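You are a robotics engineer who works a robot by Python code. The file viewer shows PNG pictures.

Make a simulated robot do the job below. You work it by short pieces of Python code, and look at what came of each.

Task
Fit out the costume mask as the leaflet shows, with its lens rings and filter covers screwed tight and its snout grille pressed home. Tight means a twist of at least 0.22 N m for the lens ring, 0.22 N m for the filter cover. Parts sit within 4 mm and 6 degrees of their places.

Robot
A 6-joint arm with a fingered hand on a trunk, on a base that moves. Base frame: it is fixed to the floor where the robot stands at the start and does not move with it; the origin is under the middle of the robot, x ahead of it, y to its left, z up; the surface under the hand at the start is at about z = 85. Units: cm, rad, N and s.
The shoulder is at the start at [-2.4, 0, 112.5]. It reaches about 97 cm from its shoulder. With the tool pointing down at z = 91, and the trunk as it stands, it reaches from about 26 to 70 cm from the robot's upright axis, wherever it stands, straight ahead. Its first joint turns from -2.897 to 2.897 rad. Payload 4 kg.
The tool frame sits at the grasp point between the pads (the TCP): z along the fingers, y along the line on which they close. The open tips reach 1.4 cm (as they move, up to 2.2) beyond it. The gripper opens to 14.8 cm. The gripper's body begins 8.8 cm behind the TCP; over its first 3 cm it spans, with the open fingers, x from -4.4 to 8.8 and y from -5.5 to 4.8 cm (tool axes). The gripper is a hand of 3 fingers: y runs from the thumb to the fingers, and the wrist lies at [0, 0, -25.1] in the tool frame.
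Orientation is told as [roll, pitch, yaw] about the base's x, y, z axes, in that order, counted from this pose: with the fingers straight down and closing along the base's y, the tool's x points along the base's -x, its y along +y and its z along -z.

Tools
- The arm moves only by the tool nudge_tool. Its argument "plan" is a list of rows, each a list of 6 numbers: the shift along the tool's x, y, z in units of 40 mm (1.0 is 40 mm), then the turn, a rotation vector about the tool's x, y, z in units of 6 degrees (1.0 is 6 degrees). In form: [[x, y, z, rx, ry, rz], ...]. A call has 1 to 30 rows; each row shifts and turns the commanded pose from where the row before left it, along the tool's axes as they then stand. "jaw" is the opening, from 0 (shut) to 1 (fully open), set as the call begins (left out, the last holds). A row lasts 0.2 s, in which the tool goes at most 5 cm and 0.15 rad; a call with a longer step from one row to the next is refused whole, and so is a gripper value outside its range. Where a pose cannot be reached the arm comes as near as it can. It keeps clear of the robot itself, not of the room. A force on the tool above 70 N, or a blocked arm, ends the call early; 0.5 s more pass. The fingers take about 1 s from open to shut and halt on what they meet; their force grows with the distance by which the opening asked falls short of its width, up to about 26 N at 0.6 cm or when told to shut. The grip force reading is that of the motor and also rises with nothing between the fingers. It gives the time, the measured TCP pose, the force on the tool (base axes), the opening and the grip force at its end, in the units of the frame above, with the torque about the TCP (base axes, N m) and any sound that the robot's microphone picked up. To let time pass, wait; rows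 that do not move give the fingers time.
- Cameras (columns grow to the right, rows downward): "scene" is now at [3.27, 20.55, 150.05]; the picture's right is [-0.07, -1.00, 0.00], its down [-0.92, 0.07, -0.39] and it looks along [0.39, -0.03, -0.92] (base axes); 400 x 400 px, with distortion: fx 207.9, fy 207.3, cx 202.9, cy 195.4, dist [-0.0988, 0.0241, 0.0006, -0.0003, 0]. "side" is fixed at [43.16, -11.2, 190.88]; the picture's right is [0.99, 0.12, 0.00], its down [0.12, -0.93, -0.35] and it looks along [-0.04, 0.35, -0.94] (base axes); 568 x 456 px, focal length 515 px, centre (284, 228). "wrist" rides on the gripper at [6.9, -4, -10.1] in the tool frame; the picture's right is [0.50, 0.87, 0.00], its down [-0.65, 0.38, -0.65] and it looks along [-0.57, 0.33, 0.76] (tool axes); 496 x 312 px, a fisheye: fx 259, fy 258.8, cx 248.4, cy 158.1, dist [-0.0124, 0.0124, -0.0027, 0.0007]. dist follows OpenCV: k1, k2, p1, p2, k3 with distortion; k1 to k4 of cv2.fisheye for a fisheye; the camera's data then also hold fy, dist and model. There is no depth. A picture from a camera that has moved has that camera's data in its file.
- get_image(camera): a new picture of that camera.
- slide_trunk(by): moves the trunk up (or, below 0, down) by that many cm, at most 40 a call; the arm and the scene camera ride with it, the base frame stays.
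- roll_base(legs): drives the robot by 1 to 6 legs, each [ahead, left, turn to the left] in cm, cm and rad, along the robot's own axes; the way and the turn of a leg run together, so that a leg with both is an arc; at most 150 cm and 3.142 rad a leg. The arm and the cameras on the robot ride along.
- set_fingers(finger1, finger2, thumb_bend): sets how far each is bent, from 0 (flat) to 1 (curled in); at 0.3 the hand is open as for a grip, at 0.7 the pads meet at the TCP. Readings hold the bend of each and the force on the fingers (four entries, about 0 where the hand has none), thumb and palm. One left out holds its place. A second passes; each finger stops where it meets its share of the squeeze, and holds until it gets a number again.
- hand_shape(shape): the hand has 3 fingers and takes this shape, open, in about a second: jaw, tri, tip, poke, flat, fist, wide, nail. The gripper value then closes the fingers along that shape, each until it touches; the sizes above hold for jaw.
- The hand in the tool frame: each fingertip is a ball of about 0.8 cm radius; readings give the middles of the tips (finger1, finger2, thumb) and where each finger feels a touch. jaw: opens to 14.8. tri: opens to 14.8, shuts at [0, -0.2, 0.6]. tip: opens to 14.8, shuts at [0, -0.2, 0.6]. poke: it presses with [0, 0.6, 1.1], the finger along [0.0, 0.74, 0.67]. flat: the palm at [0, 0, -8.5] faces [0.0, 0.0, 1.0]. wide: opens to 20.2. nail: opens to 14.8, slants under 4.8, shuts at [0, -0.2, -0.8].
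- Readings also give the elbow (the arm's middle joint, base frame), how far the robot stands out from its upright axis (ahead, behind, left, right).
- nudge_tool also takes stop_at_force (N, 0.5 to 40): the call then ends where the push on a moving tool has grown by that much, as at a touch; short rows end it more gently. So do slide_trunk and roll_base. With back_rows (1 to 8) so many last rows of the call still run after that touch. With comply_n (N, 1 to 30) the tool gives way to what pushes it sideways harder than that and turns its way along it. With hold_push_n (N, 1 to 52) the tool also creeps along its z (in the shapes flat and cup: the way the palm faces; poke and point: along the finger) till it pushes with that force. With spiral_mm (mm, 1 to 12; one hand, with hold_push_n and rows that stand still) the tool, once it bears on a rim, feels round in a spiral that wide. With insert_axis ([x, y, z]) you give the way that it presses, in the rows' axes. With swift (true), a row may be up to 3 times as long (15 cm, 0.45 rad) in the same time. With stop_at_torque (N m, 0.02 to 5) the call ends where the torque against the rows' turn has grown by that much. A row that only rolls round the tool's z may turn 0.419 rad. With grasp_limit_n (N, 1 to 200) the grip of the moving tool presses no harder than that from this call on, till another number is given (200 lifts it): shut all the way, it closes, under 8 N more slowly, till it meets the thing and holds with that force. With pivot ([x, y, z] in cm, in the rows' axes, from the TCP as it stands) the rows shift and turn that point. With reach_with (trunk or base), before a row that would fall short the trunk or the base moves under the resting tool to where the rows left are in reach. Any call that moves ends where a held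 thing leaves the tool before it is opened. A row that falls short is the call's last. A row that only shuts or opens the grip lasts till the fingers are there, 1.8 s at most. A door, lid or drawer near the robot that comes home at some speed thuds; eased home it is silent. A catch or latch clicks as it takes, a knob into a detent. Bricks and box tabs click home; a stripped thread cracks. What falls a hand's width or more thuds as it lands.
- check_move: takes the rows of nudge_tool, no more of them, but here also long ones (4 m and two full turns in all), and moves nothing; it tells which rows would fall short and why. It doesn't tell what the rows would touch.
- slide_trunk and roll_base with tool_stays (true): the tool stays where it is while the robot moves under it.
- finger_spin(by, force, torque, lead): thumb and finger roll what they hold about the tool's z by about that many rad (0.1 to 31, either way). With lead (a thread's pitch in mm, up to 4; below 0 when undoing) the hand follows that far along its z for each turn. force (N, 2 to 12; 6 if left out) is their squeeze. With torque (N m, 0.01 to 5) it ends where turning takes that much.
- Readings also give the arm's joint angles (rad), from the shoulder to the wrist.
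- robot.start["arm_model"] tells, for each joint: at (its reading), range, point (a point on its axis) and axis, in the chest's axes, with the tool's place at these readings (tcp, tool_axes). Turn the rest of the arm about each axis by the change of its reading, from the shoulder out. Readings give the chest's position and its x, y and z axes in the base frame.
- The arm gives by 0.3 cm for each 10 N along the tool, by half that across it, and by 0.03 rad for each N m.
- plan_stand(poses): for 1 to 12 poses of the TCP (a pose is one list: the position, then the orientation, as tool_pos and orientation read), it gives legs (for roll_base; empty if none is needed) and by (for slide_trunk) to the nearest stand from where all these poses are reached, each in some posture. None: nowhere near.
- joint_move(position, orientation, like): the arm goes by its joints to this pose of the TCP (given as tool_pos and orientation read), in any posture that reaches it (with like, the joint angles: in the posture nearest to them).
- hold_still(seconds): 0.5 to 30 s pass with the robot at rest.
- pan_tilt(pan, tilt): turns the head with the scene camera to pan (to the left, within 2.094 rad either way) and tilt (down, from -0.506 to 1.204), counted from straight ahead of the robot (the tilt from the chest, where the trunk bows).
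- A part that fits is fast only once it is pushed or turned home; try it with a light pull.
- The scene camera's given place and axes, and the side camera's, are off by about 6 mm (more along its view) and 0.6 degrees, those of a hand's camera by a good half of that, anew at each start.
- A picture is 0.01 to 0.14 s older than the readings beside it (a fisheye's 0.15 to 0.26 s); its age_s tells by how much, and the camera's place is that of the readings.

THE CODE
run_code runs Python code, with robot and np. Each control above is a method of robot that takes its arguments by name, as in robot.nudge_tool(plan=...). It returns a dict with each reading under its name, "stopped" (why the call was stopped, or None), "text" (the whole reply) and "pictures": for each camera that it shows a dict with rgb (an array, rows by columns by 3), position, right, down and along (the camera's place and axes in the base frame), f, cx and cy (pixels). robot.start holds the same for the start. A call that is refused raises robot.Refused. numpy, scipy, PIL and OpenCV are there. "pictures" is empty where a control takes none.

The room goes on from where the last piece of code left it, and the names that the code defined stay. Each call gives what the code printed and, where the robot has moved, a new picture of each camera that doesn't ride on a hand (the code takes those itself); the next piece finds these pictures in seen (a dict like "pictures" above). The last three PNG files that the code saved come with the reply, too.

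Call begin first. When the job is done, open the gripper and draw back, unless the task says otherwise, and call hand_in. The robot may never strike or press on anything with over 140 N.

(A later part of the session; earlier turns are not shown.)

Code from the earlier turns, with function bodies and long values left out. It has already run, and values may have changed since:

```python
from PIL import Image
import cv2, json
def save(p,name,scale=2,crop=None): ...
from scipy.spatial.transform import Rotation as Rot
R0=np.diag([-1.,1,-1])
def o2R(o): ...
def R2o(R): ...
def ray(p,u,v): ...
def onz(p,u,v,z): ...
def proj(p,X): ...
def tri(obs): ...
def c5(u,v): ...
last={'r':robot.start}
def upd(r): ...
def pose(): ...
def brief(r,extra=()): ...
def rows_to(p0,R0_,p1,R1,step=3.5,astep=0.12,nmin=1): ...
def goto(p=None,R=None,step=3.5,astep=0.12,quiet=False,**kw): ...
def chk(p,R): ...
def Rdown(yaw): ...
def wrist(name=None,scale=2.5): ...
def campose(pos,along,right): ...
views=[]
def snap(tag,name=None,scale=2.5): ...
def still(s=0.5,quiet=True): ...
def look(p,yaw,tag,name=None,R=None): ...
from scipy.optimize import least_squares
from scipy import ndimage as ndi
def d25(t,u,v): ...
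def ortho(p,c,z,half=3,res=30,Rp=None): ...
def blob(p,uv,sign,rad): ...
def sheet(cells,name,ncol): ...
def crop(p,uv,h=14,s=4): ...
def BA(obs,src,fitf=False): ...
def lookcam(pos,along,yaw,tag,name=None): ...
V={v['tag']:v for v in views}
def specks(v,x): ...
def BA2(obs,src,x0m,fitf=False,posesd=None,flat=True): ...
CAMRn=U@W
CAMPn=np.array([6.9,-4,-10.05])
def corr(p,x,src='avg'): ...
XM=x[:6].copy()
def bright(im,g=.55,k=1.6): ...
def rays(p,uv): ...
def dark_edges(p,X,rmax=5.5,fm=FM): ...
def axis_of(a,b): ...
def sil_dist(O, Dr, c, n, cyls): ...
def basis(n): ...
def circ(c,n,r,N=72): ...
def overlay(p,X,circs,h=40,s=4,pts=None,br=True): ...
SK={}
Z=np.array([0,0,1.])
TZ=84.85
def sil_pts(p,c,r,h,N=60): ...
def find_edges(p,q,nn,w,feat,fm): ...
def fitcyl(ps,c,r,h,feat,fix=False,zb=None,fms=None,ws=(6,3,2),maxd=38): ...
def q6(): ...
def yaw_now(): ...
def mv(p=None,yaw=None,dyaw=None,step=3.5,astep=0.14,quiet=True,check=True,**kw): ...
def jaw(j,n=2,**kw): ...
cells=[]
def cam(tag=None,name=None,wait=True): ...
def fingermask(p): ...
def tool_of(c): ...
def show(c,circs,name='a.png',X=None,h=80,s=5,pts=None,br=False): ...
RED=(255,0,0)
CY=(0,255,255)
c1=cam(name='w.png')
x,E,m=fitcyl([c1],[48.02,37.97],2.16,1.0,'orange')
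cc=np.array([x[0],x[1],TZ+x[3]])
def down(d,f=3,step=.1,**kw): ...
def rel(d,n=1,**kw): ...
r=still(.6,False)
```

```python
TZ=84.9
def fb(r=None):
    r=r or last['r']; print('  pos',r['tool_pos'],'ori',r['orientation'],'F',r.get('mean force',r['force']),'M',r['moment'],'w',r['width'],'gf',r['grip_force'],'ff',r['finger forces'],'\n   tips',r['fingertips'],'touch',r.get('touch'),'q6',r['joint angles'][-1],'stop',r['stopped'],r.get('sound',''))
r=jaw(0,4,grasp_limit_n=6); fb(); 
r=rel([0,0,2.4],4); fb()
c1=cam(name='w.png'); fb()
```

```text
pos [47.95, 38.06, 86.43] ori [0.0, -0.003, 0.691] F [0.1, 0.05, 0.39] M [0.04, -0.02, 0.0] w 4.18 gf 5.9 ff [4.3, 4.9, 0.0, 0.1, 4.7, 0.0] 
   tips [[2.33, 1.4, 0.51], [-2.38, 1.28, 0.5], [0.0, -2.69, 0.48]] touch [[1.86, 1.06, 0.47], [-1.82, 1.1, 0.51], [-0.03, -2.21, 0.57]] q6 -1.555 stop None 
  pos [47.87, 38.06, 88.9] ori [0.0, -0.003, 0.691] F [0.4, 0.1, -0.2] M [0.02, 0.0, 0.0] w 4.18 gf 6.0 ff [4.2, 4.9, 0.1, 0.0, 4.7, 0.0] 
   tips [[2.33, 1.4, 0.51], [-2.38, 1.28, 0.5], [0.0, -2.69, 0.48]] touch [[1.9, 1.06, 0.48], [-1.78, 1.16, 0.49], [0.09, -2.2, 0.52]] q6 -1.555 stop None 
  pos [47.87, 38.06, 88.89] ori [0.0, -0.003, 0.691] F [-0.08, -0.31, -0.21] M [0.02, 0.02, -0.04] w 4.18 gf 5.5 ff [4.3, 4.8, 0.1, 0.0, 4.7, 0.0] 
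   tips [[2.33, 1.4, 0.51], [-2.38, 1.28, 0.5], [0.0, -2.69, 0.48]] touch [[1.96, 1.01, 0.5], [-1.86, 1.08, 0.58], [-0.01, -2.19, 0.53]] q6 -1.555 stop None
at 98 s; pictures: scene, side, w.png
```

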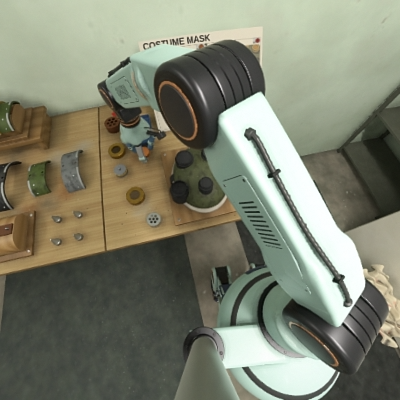

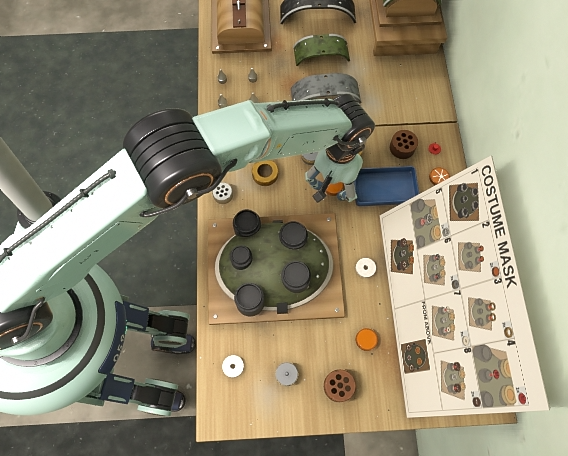

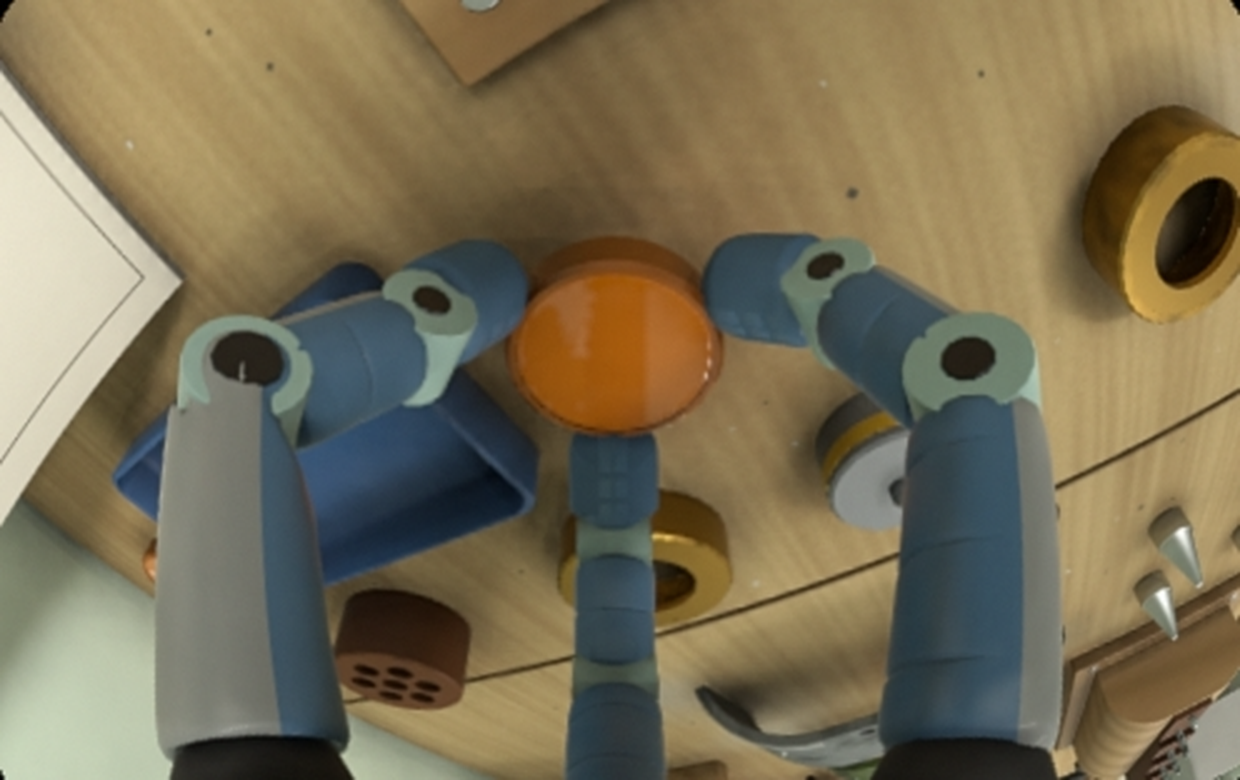

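```python
def inhand(c,r,h,zbot,feat,name=None,ws=(5,3,2),fix=True):
    P,R=tool_of(c)
    q=dict(c); M=R0@R.T   # upright tool-fixed frame
    q['position']=M@(c['position']-P)
    for k in('right','down','along'): q[k]=M@c[k]
    x,E,m=fitcyl([q],[0,0],r,h,feat,fix=fix,zb=-zbot,ws=ws)
    cc=np.array([x[0],x[1],-zbot+x[3]])
    im=show(q,[(circ(cc,Z,x[2]),RED),(circ(cc-Z*x[3],Z,x[2]),CY)],pts=E[0],name=name)
    return R0@np.array([x[0],x[1],-zbot]),x,m,im
print(inhand(c1,2.2,1.0,1.53,'orange','a.png')[:3])
print(inhand(c1,2.2,1.0,1.53,'orange',fix=False)[:3])
mv([47.9,38,100.5]); mv([*SK['eyeL'][:2],100.5],0.0)
c2=cam(name='w.png'); fb(); print(tool_of(c2)[0])
s=SK['eyeL']; show(c2,[(circ(s[:3],Z,s[3]),RED),(circ(s[:3]-Z*s[5],Z,s[4]),CY)],'b.png',br=True)
```

```text
(array([0.07, 0.06, 1.53]), array([-0.07,  0.06,  2.17,  1.  ]), np.float64(0.010494383565575756))
(array([0.03, 0.08, 1.53]), array([-0.03,  0.08,  2.21,  0.88]), np.float64(0.01111039618546018))
  pos [40.9, 23.44, 100.54] ori [-0.001, -0.003, 0.008] F [-0.18, 0.34, -0.15] M [0.03, -0.02, 0.02] w 4.12 gf 5.5 ff [4.5, 4.3, 0.1, 0.1, 4.7, 0.0] 
   tips [[2.36, 1.43, 0.65], [-2.38, 1.28, 0.5], [0.0, -2.76, 0.46]] touch [[1.88, 1.09, 0.53], [-1.92, 1.12, 0.56], [-0.05, -2.26, 0.43]] q6 -1.009 stop None 
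[ 40.9   23.45 100.39]
at 102 s; pictures: scene, side, a.png, w.png, b.png
```

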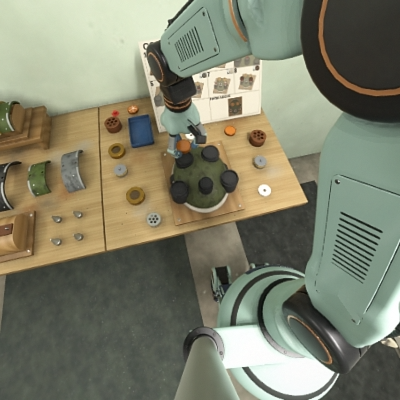

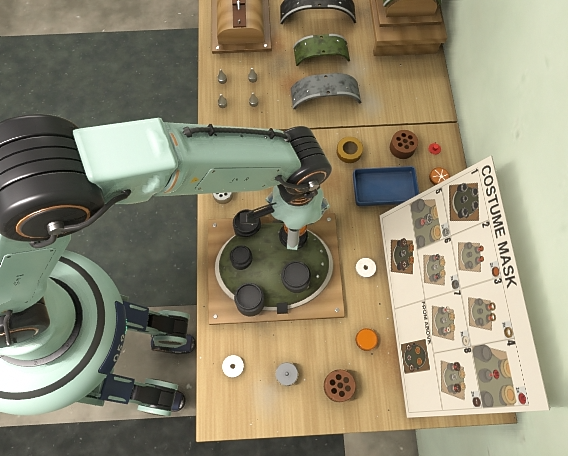

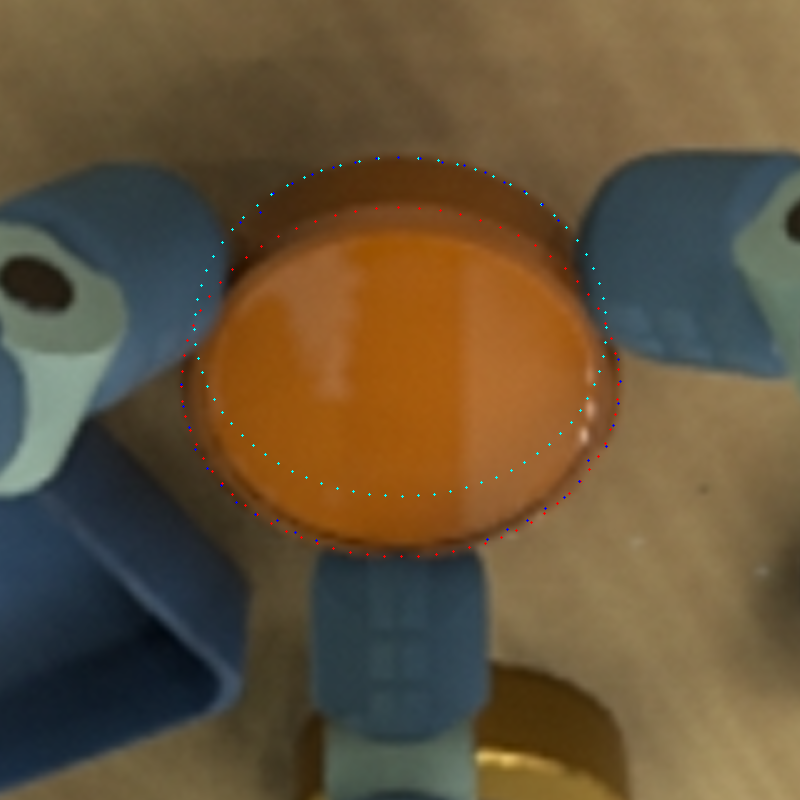

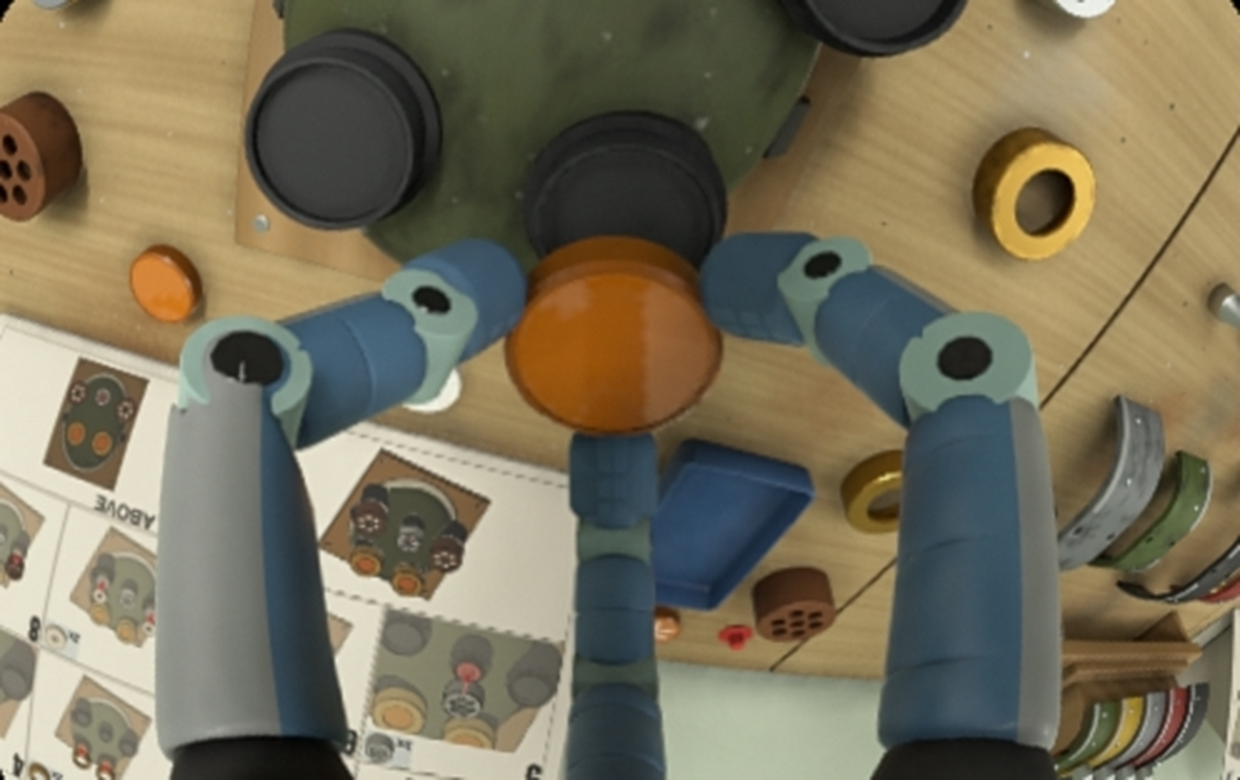

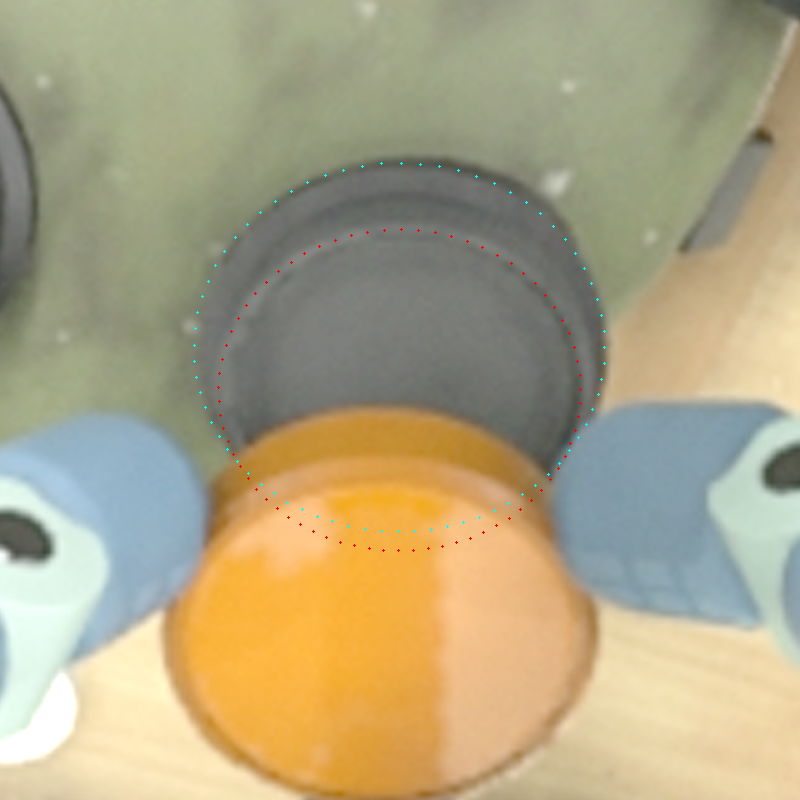

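```python
def sock_edges(c,s,w=3,cyls=None):
    x=SK[s]; cyls=cyls or [(x[3],0,x[5]),(x[4],x[5],x[5]+.3)]
    g=c['rgb'].astype(float); ch=(g[...,0]+g[...,1])/2-g[...,2]; y=g.mean(2); out=[]
    O=c['position']
    if (x[:3]-O)@c['along']<3: return np.zeros((0,2))
    for (r_,d0,d1) in cyls:
        q,nn=sil_pts(c,x[:3]-Z*d0,r_,d1-d0,70)
        ok=(q[:,0]>w+5)&(q[:,0]<490-w)&(q[:,1]>w+5)&(q[:,1]<306-w)
        q,nn=q[ok],nn[ok]
        if not len(q): continue
        d,wh,dep=sil_dist(np.tile(O,(len(q),1)),rays(c,q),x[:3],Z,cyls)
        for a,b,dd,k,de in zip(q,nn,d,wh,dep):
            if dd<-.03 or (k==1 and de>cyls[1][1]+.2) or c['fm'][int(a[1]),int(a[0])]: continue
            t=np.arange(-w-2,w+2.01,.25);u=a[0]+t*b[0];v=a[1]+t*b[1]
            pr=ndi.map_coordinates(y,[v,u],order=1);pc=ndi.map_coordinates(ch,[v,u],order=1)
            dv=ndi.gaussian_filter1d(pr,2,order=1)*4; j=8+dv[8:-8].argmax()
            if dv[j]>3 and 8<j<len(t)-9 and abs(pc[j-8])<7 and pr[j-8]<75 and pc[j+8]>9: out.append((u[j],v[j]))
    return np.array(out).reshape(-1,2)
def shift(c,d):
    q=dict(c); q['position']=c['position']+d[:3]; Rr=Rot.from_rotvec(d[3:6]).as_matrix()
    for k in('right','down','along'): q[k]=Rr@c[k]
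    return q
def register(c,ss=None,sd=.08,verbose=True,asd=.002):
    ss=ss or list(SK); d=np.zeros(6)
    sp=specks(c,np.zeros(6)) if False else []
    for w in(4,2.5):
        q=shift(c,d); E={s:sock_edges(q,s,w) for s in ss}; E={s:e for s,e in E.items() if len(e)>=8}
        if not E: print('no socket edges'); return c
        def f(d):
            q=shift(c,d); out=[]
            for s,e in E.items():
                x=SK[s]; out.append(sil_dist(np.tile(q['position'],(len(e),1)),rays(q,e),x[:3],Z,[(x[3],0,x[5]),(x[4],x[5],x[5]+.3)])[0])
            return np.concatenate(out+[d[:3]/sd*.06,d[3:]/asd*.06])
        def g(d):
            e=f(d); e[:-6]=np.sign(e[:-6])*.03*np.sqrt(np.log1p((e[:-6]/.03)**2)); return e
        d=least_squares(g,d,x_scale=[1,1,1,.05,.05,.05]).x
    if verbose: print('  reg',d*[1,1,1,1000,1000,1000],{s:len(e) for s,e in E.items()},'med %.3f'%np.median(abs(f(d)[:-6])))
    q=shift(c,d); q['E']=E; return q
q=register(c2); print(tool_of(q)[0])
OFF=inhand(c2,2.17,1.0,1.53,'orange')[0]; print(OFF)
def servo(s,z,off,n=3,tol=.035,ss=None,dxy=(0,0)):
    for i in range(n+1):
        c=register(cam(),ss); P,R=tool_of(c); B=P+R@off
        e=np.r_[SK[s][:2]+dxy-B[:2],z-P[2]]; print('  tool',P,'read',last['r']['tool_pos'],last['r']['orientation'],'err',e)
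        if i==n or (np.hypot(*e[:2])<tol and abs(e[2])<.3): break
        rel(e,max(2,int(np.linalg.norm(e)/1)+1))
    return c
c2=servo('eyeL',97.4,OFF)
show(c2,[(circ(s[:3],Z,s[3]),RED),(circ(s[:3]-Z*s[5],Z,s[4]),CY)],'b.png',br=True,pts=c2['E'].get('eyeL'));
```

```text
reg [-0.02 -0.06 -0.03 -1.16 -0.08  0.74] {'eyeL': 11, 'eyeR': 37, 'filL': 17} med 0.016
[ 40.87  23.38 100.36]
[0.13 0.01 1.53]
  reg [-0.02 -0.05 -0.04 -0.77  0.09  0.09] {'eyeL': 13, 'eyeR': 17, 'filL': 13} med 0.017
  tool [ 40.88  23.4  100.35] read [40.9, 23.44, 100.54] [-0.001, -0.003, 0.01] err [-0.2   0.19 -2.95]
  reg [ 0.01 -0.09 -0.07 -1.28 -0.36  0.78] {'eyeR': 23, 'filL': 16} med 0.017
  tool [40.58 23.59 97.4 ] read [40.55, 23.7, 97.53] [-0.001, -0.003, 0.01] err [ 0.11 -0.    0.  ]
  reg [ 0.01 -0.02 -0.1  -0.46 -0.11  0.93] {'eyeR': 21, 'filL': 15} med 0.015
  tool [40.68 23.58 97.34] read [40.68, 23.55, 97.5] [-0.001, -0.003, 0.01] err [0.   0.01 0.06]
at 105 s; pictures: scene, side, b.png
```

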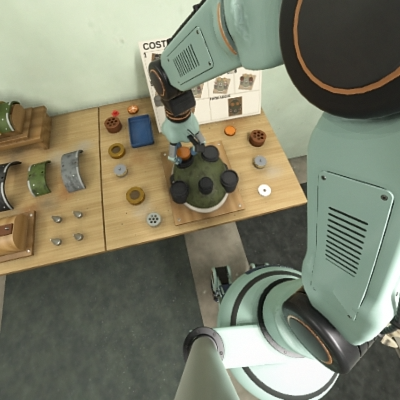

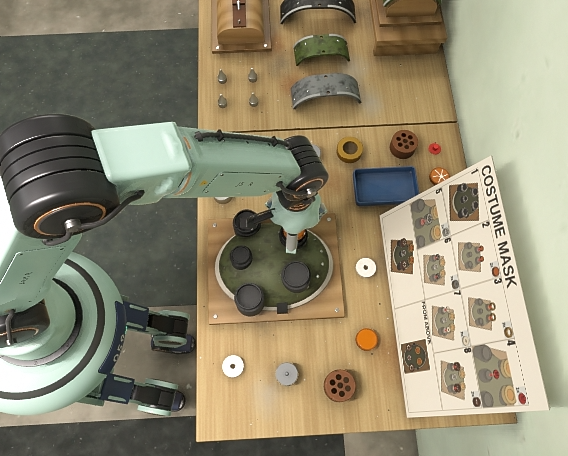

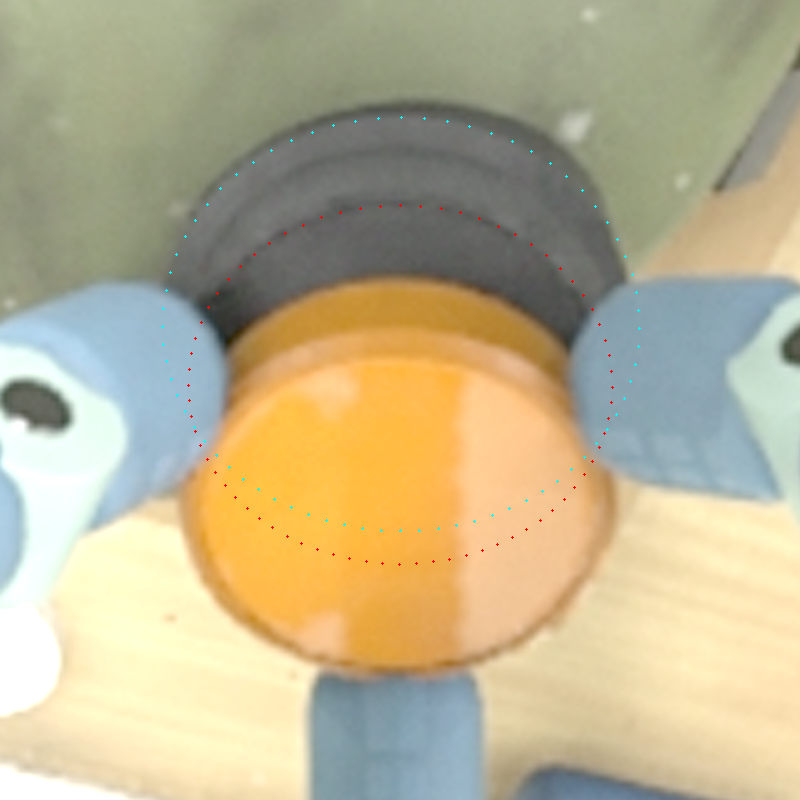

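```python
rel([-.04,0,-.9],3)
c=register(cam()); P,R=tool_of(c); print(P)
im1=show(c,[(circ(s[:3],Z,s[3]),RED)],None,br=True)
r=down(1.0,2.0,.05); fb()
c=register(cam()); P,R=tool_of(c); print(P,'lens bottom',P[2]-1.53); fb()
im2=show(c,[(circ(s[:3],Z,s[3]),RED)],None,br=True); sheet([im1,im2],'a.png',2)
```

```text
reg [-0.06 -0.1  -0.14 -1.26  0.44  1.01] {'eyeR': 29, 'filL': 19} med 0.015
[40.66 23.72 96.41]
  pos [40.64, 23.63, 95.98] ori [-0.001, -0.003, 0.01] F [-0.1, -0.9, 0.5] M [0.0, 0.01, -0.02] w 4.19 gf 5.9 ff [4.8, 4.3, 0.0, 0.1, 5.4, 0.0] 
   tips [[2.56, 1.28, 0.55], [-2.43, 1.31, 0.48], [0.03, -2.77, 0.47]] touch [[1.88, 1.08, 0.48], [-1.86, 1.17, 0.54], [0.03, -2.28, 0.67]] q6 -0.995 stop stopped in row 12: the force on the tool changed by as much as was asked; the commanded pose now lies on the row's line, as far along as the tool got 
  reg [ 0.05 -0.04 -0.09 -0.63 -0.57  0.62] {'eyeR': 20, 'filL': 18} med 0.014
[40.69 23.59 95.92] lens bottom 94.3908911819166
  pos [40.63, 23.62, 95.99] ori [-0.001, -0.003, 0.01] F [-0.55, -0.5, 0.82] M [0.01, 0.01, 0.01] w 4.16 gf 6.1 ff [4.6, 4.6, 0.0, 0.0, 5.6, 0.0] 
   tips [[2.38, 1.36, 0.56], [-2.43, 1.31, 0.48], [0.03, -2.63, 0.48]] touch [[1.86, 1.12, 0.51], [-1.93, 1.1, 0.53], [-0.02, -2.28, 0.6]] q6 -0.995 stop None
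at 110 s; pictures: scene, side, a.png
```

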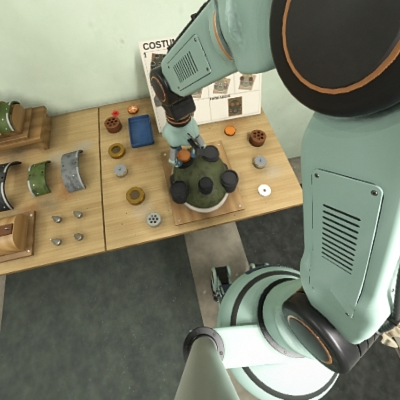

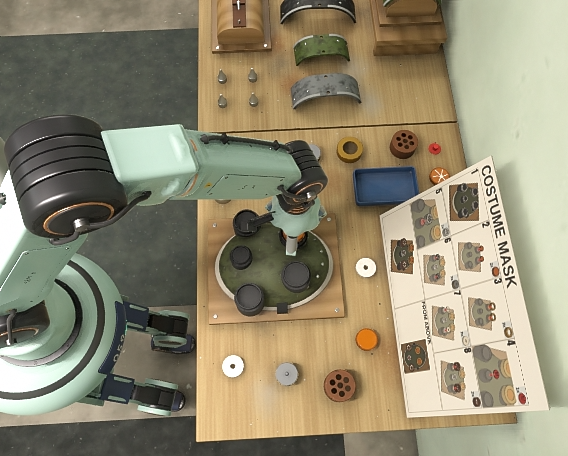

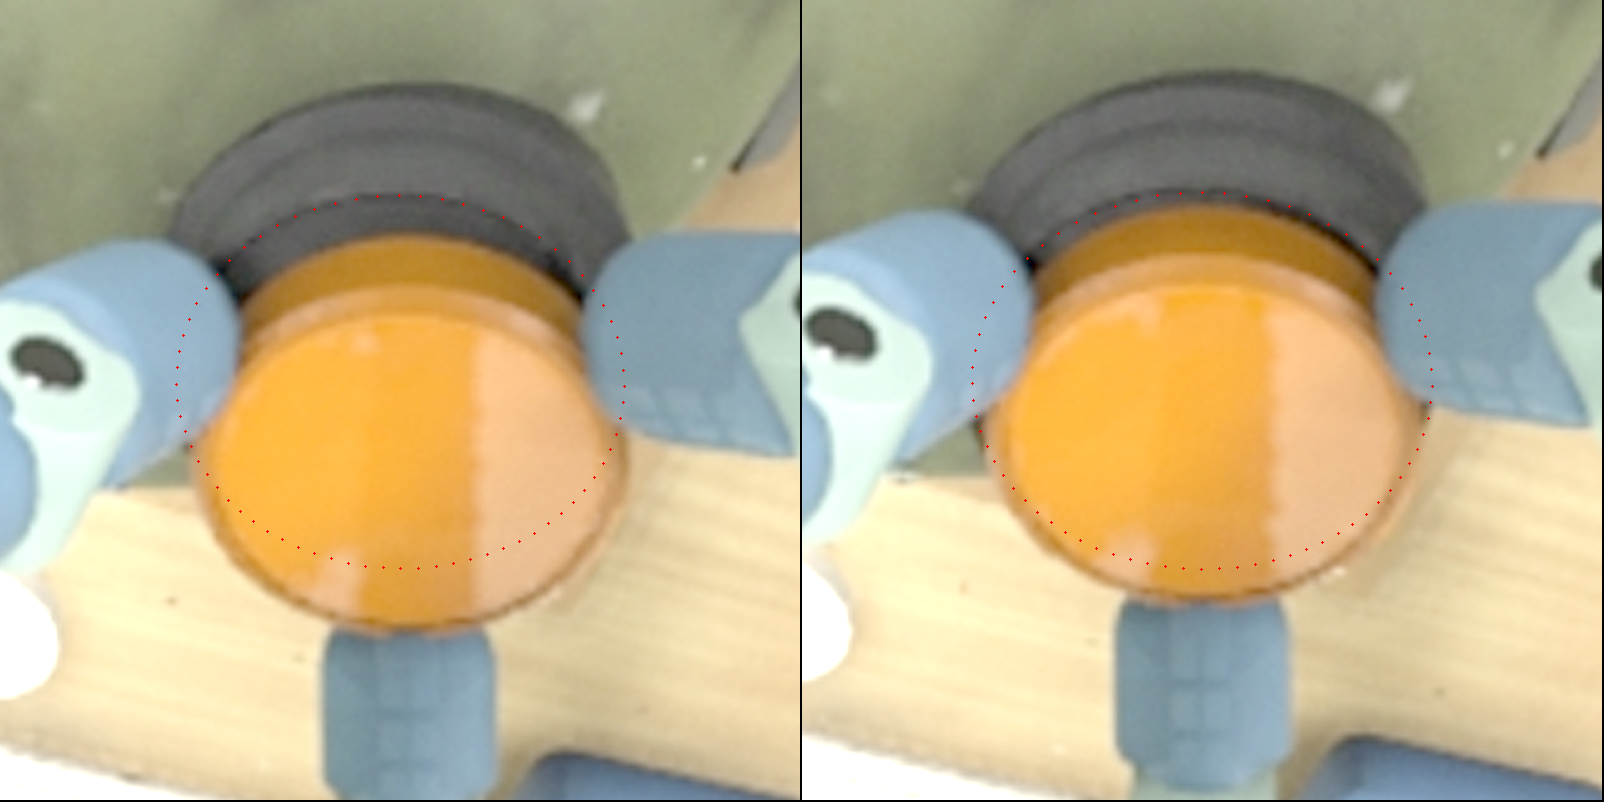

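```python
r=jaw(.36,4); fb()
rel([0,0,4],4)
ca=register(cam())
mv(None,-1.6); cb=register(cam())
x,E,m=fitcyl([ca,cb],s[:2],2.17,.65,'orange',zb=s[2]); print(x,m)
ims=[show(c,[(circ(s[:3],Z,s[3]),RED),(circ(s[:3]+Z*.65,Z,2.17),CY)],None,br=True) for c in (ca,cb)]; sheet(ims,'a.png',2)
```

```text
pos [40.65, 23.64, 95.97] ori [-0.001, -0.003, 0.01] F [0.08, -0.15, 0.02] M [0.0, -0.03, 0.02] w 5.35 gf 0.1 ff [0.0, 0.0, 0.1, 0.0, 0.0, 0.1] 
   tips [[3.06, 1.81, 0.59], [-3.05, 1.75, 0.63], [0.0, -3.55, 0.67]] touch None q6 -0.995 stop None 
  reg [ 0.01 -0.07 -0.02 -1.02 -0.44  0.16] {'eyeL': 13, 'eyeR': 33, 'filL': 17} med 0.018
  reg [-0.05  0.06 -0.03  0.75  0.2  -0.28] {'eyeL': 14, 'eyeR': 25, 'snout': 11, 'filL': 8, 'filR': 8} med 0.022
[40.58 23.63  2.35  0.24] 0.0172379111637022
at 116 s; pictures: scene, side, a.png
```

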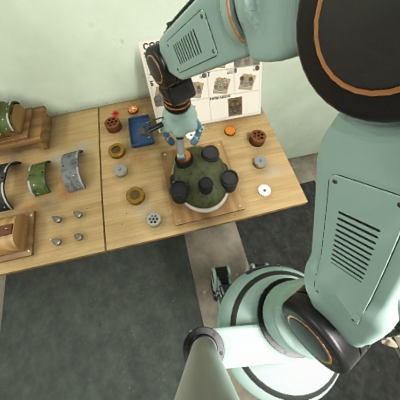

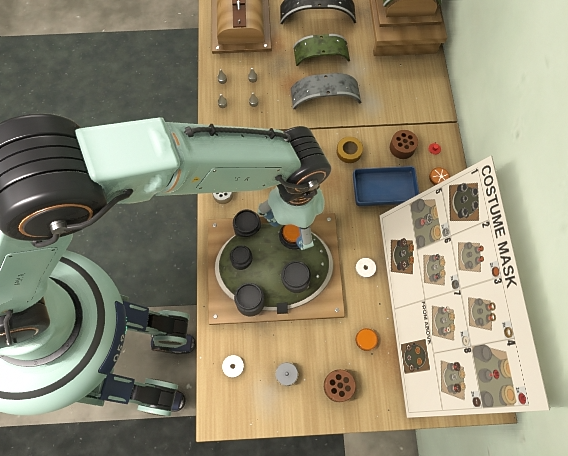

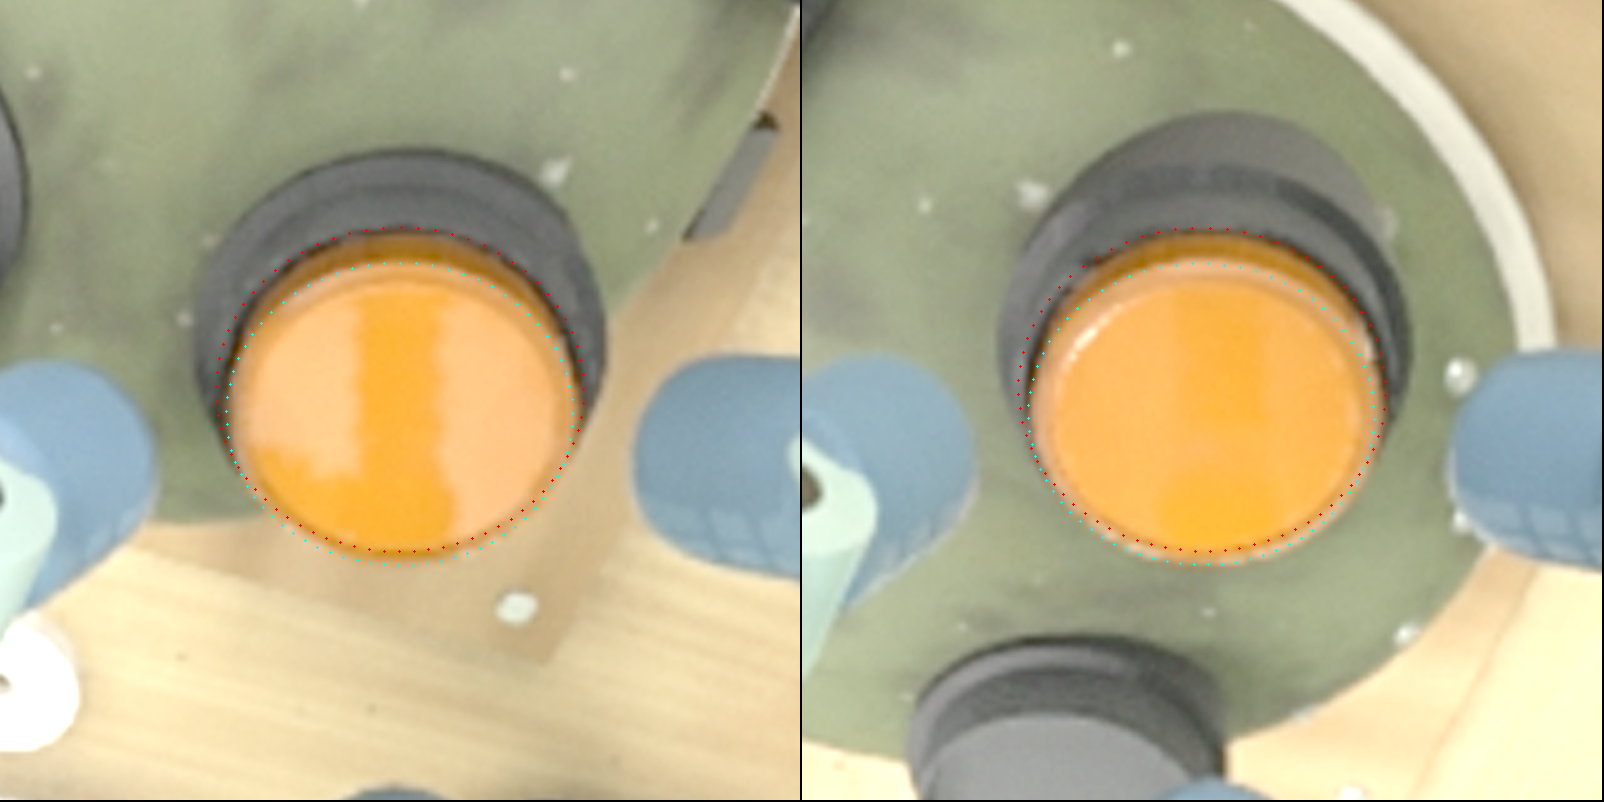

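```python
def hover(xy,z,yaw,r_,h,feat,zsafe=101,j=None,name='a.png',fix=True,zb=None):
    P,R=pose()
    if P[2]<zsafe-.5: mv([P[0],P[1],zsafe])
    mv([xy[0],xy[1],zsafe],yaw,**({} if j is None else {'jaw':j}))
    mv([xy[0],xy[1],z],yaw)
    c=cam(); x,E,m=fitcyl([c],xy,r_,h,feat,fix=fix,zb=TZc if zb is None else zb,ws=(10,4,2)); print('fit',x,round(m,3),len(E[0]),'tool',tool_of(c)[0],last['r']['tool_pos'])
    cc=np.array([x[0],x[1],(TZc if zb is None else zb)+x[3]]); show(c,[(circ(cc,Z,x[2]),RED),(circ(cc-Z*x[3],Z,x[2]),CY)],name,pts=E[0],h=110,s=4)
    return x,c
TZc=84.8
x,c=hover([57.94,5.88],89.5,0.7,2.2,.9,'orange',j=.40)
```

```text
fit [57.78  6.05  2.2   0.9 ] 0.016 60 tool [57.97  5.9  89.31] [57.97, 5.82, 89.37]
at 122 s; pictures: scene, side, a.png
```

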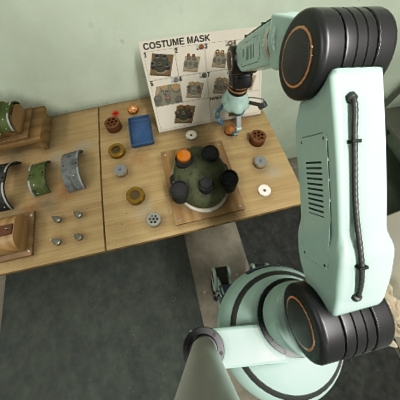

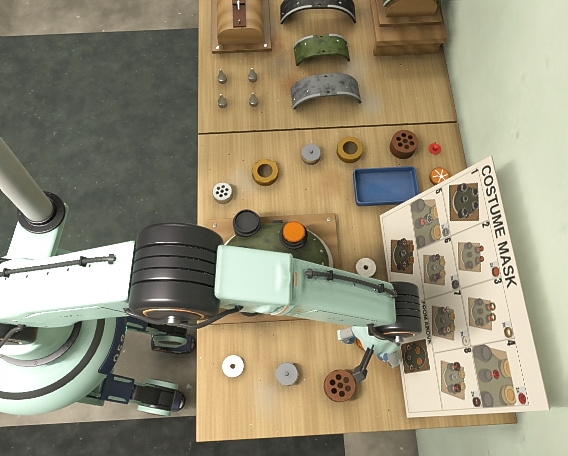

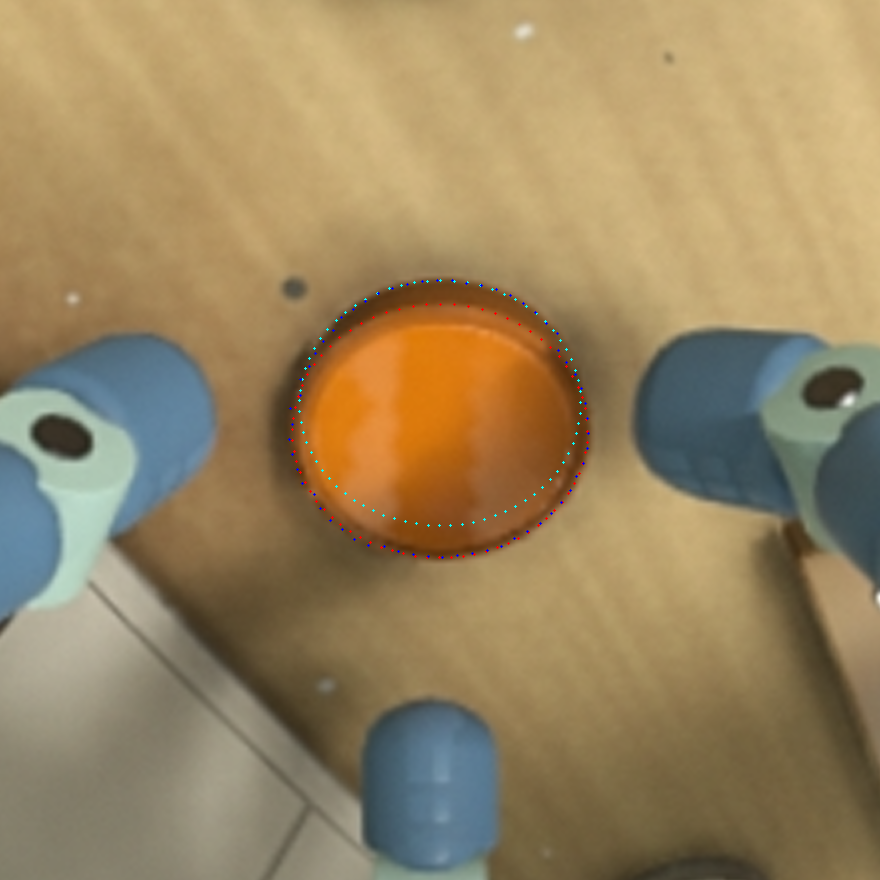

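```python
def grab(x,c,lim=6,ztouch=86.45,touch=True,lift=2.4):
    P,R=tool_of(c); e=np.r_[x[:2]-P[:2],ztouch+(.55 if touch else 0)-(P[2]+.1)]
    rel(e,max(2,int(np.linalg.norm(e)/1)+1))
    if touch: r=down(1.2,2.5,.07)
    fb(); z0=last['r']['tool_pos'][2]
    r=jaw(0,4,grasp_limit_n=lim); fb(); z0=(z0+r['tool_pos'][2])/2
    if lift: r=rel([0,0,lift],4); fb()
    return z0
z0=grab(x,c)
c1=cam(name='w.png'); print(inhand(c1,2.2,.9,z0-TZ,'orange','a.png')[:3])
```

```text
pos [57.75, 6.35, 86.66] ori [-0.01, 0.001, 0.703] F [0.2, 0.1, 2.0] M [0.08, 0.04, -0.02] w 5.78 gf 0.0 ff [0.7, 1.5, 0.0, 0.0, 0.0, 0.1] 
   tips [[3.23, 1.8, 0.62], [-3.17, 1.91, 0.62], [0.0, -3.82, 0.61]] touch [[3.03, 2.24, 1.67], [-3.07, 2.09, 1.46], None] q6 -2.145 stop stopped in row 10: the force on the tool changed by as much as was asked; the commanded pose now lies on the row's line, as far along as the tool got 
  pos [57.74, 6.34, 86.62] ori [-0.011, 0.003, 0.704] F [-0.24, 0.17, 2.08] M [0.02, 0.08, 0.03] w 3.88 gf 6.1 ff [7.1, 4.8, 0.0, 0.1, 5.8, 0.0] 
   tips [[2.49, 1.49, 0.63], [-2.17, 1.22, 0.55], [0.01, -2.76, 0.59]] touch [[2.03, 1.18, 0.74], [-1.67, 0.92, 0.67], [0.03, -2.13, 0.62]] q6 -2.143 stop None 
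  pos [57.75, 6.36, 89.04] ori [-0.011, 0.001, 0.704] F [0.3, 0.2, 0.2] M [-0.01, -0.02, 0.0] w 3.87 gf 5.9 ff [6.1, 4.5, 0.0, 0.1, 5.8, 0.0] 
   tips [[2.49, 1.49, 0.63], [-2.17, 1.22, 0.55], [0.01, -2.76, 0.59]] touch [[2.01, 1.12, 0.64], [-1.72, 0.86, 0.62], [0.08, -2.17, 0.53]] q6 -2.145 stop None 
(array([0.11, 0.07, 1.74]), array([-0.11,  0.07,  2.24,  0.9 ]), np.float64(0.011991090107018224))
at 129 s; pictures: scene, side, w.png, a.png
```

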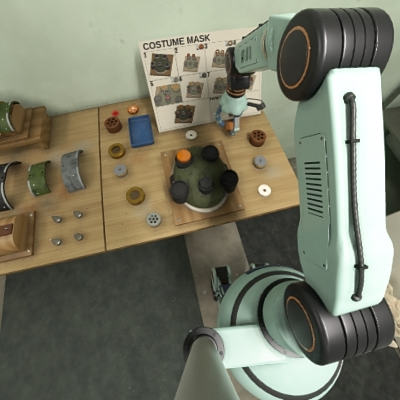

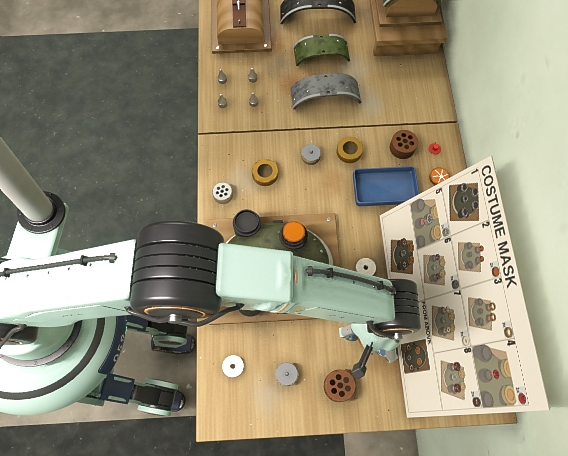

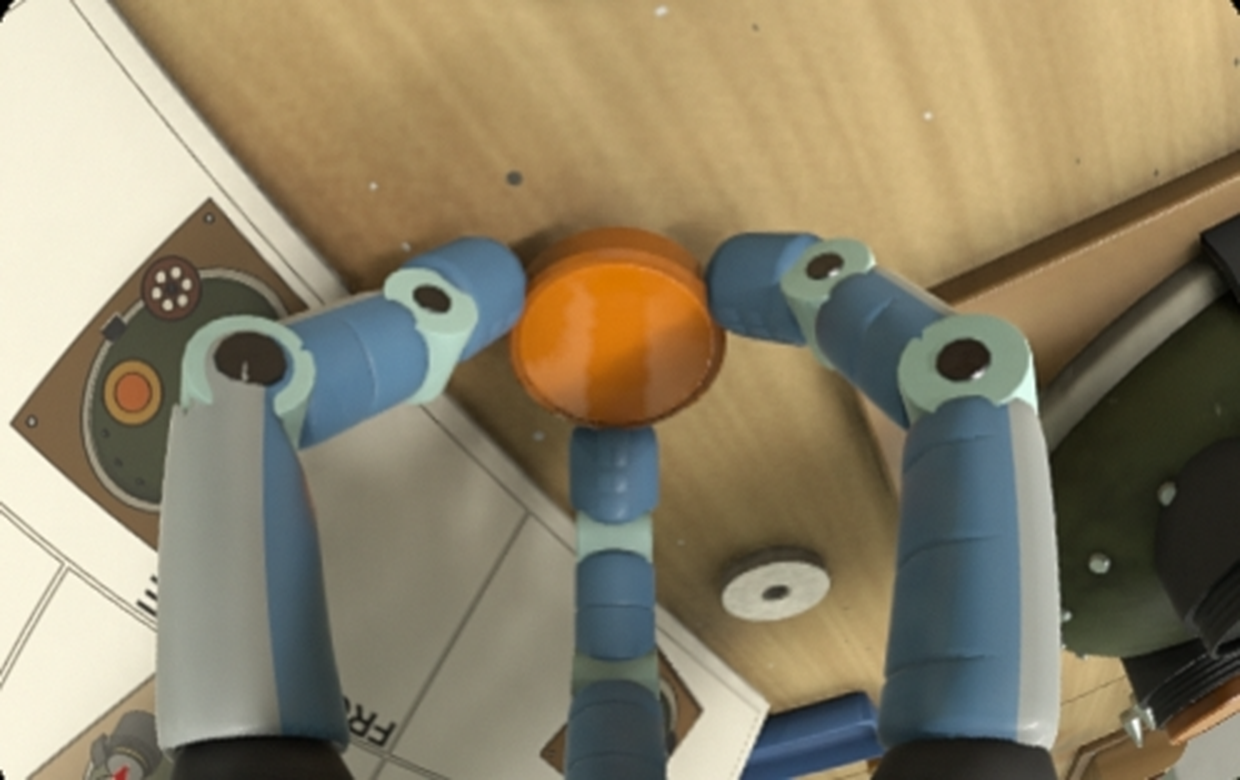

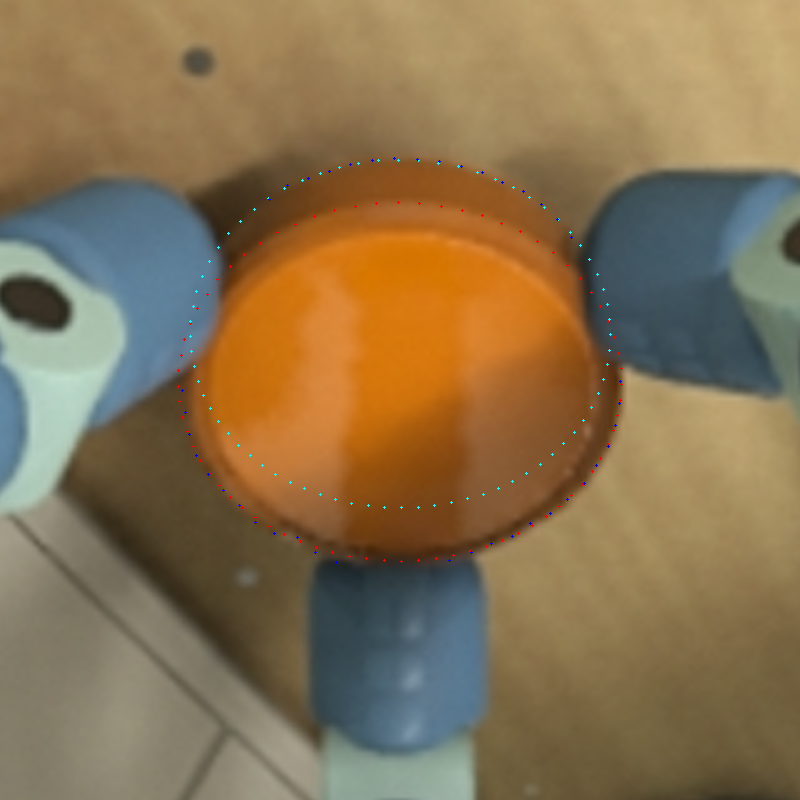

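```python
P,R=pose(); mv([P[0]-2,P[1],100.5]); s=SK['eyeR']; mv([*s[:2],100.5],0.0); mv([*s[:2],98])
c1=cam(); OFF,xx,m,im=inhand(c1,2.2,.9,1.68,'orange'); print(OFF,xx,m); fb()
OFF[:2]-=np.array([.87,-.5])*.03
c2=servo('eyeR',96.8,OFF)
im2=show(c2,[(circ(s[:3],Z,s[3]),RED),(circ(s[:3]-Z*s[5],Z,s[4]),CY)],None,br=True,pts=c2['E'].get('eyeR')); sheet([im,im2],'a.png',2)
```

```text
[0.23 0.06 1.68] [-0.23  0.06  2.26  0.9 ] 0.012187173852755608
  pos [42.24, 15.29, 98.1] ori [0.0, 0.001, -0.004] F [-0.09, -0.39, -0.31] M [-0.01, 0.0, 0.01] w 3.85 gf 6.4 ff [5.7, 4.3, 0.1, 0.1, 6.5, 0.0] 
   tips [[2.53, 1.38, 0.72], [-2.24, 1.14, 0.67], [0.01, -2.76, 0.59]] touch [[1.91, 1.14, 0.61], [-1.78, 0.92, 0.6], [0.12, -2.18, 0.59]] q6 -1.182 stop None 
  reg [-0.03 -0.04 -0.12 -1.65  0.01  1.13] {'eyeL': 8, 'snout': 10, 'filL': 26} med 0.019
  tool [42.22 15.34 97.97] read [42.24, 15.29, 98.1] [0.0, 0.001, -0.004] err [ 0.1  -0.1  -1.17]
  reg [-0.03 -0.04 -0.03 -0.6   0.33  0.67] {'snout': 10, 'filL': 27} med 0.019
  tool [42.27 15.12 96.85] read [42.32, 15.14, 96.93] [0.0, 0.001, -0.004] err [ 0.05  0.12 -0.05]
  reg [-0.01 -0.09 -0.12 -1.85 -0.16  0.72] {'snout': 10, 'filL': 28} med 0.017
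  tool [42.36 15.28 96.76] read [42.38, 15.34, 96.93] [0.0, 0.001, -0.004] err [-0.04 -0.04  0.04]
  reg [ 0.01 -0.04 -0.08 -1.15 -0.18  0.51] {'snout': 10, 'filL': 19} med 0.015
  tool [42.25 15.29 96.74] read [42.22, 15.28, 96.86] [0.0, 0.001, -0.004] err [ 0.07 -0.05  0.06]
at 137 s; pictures: scene, side, a.png
```

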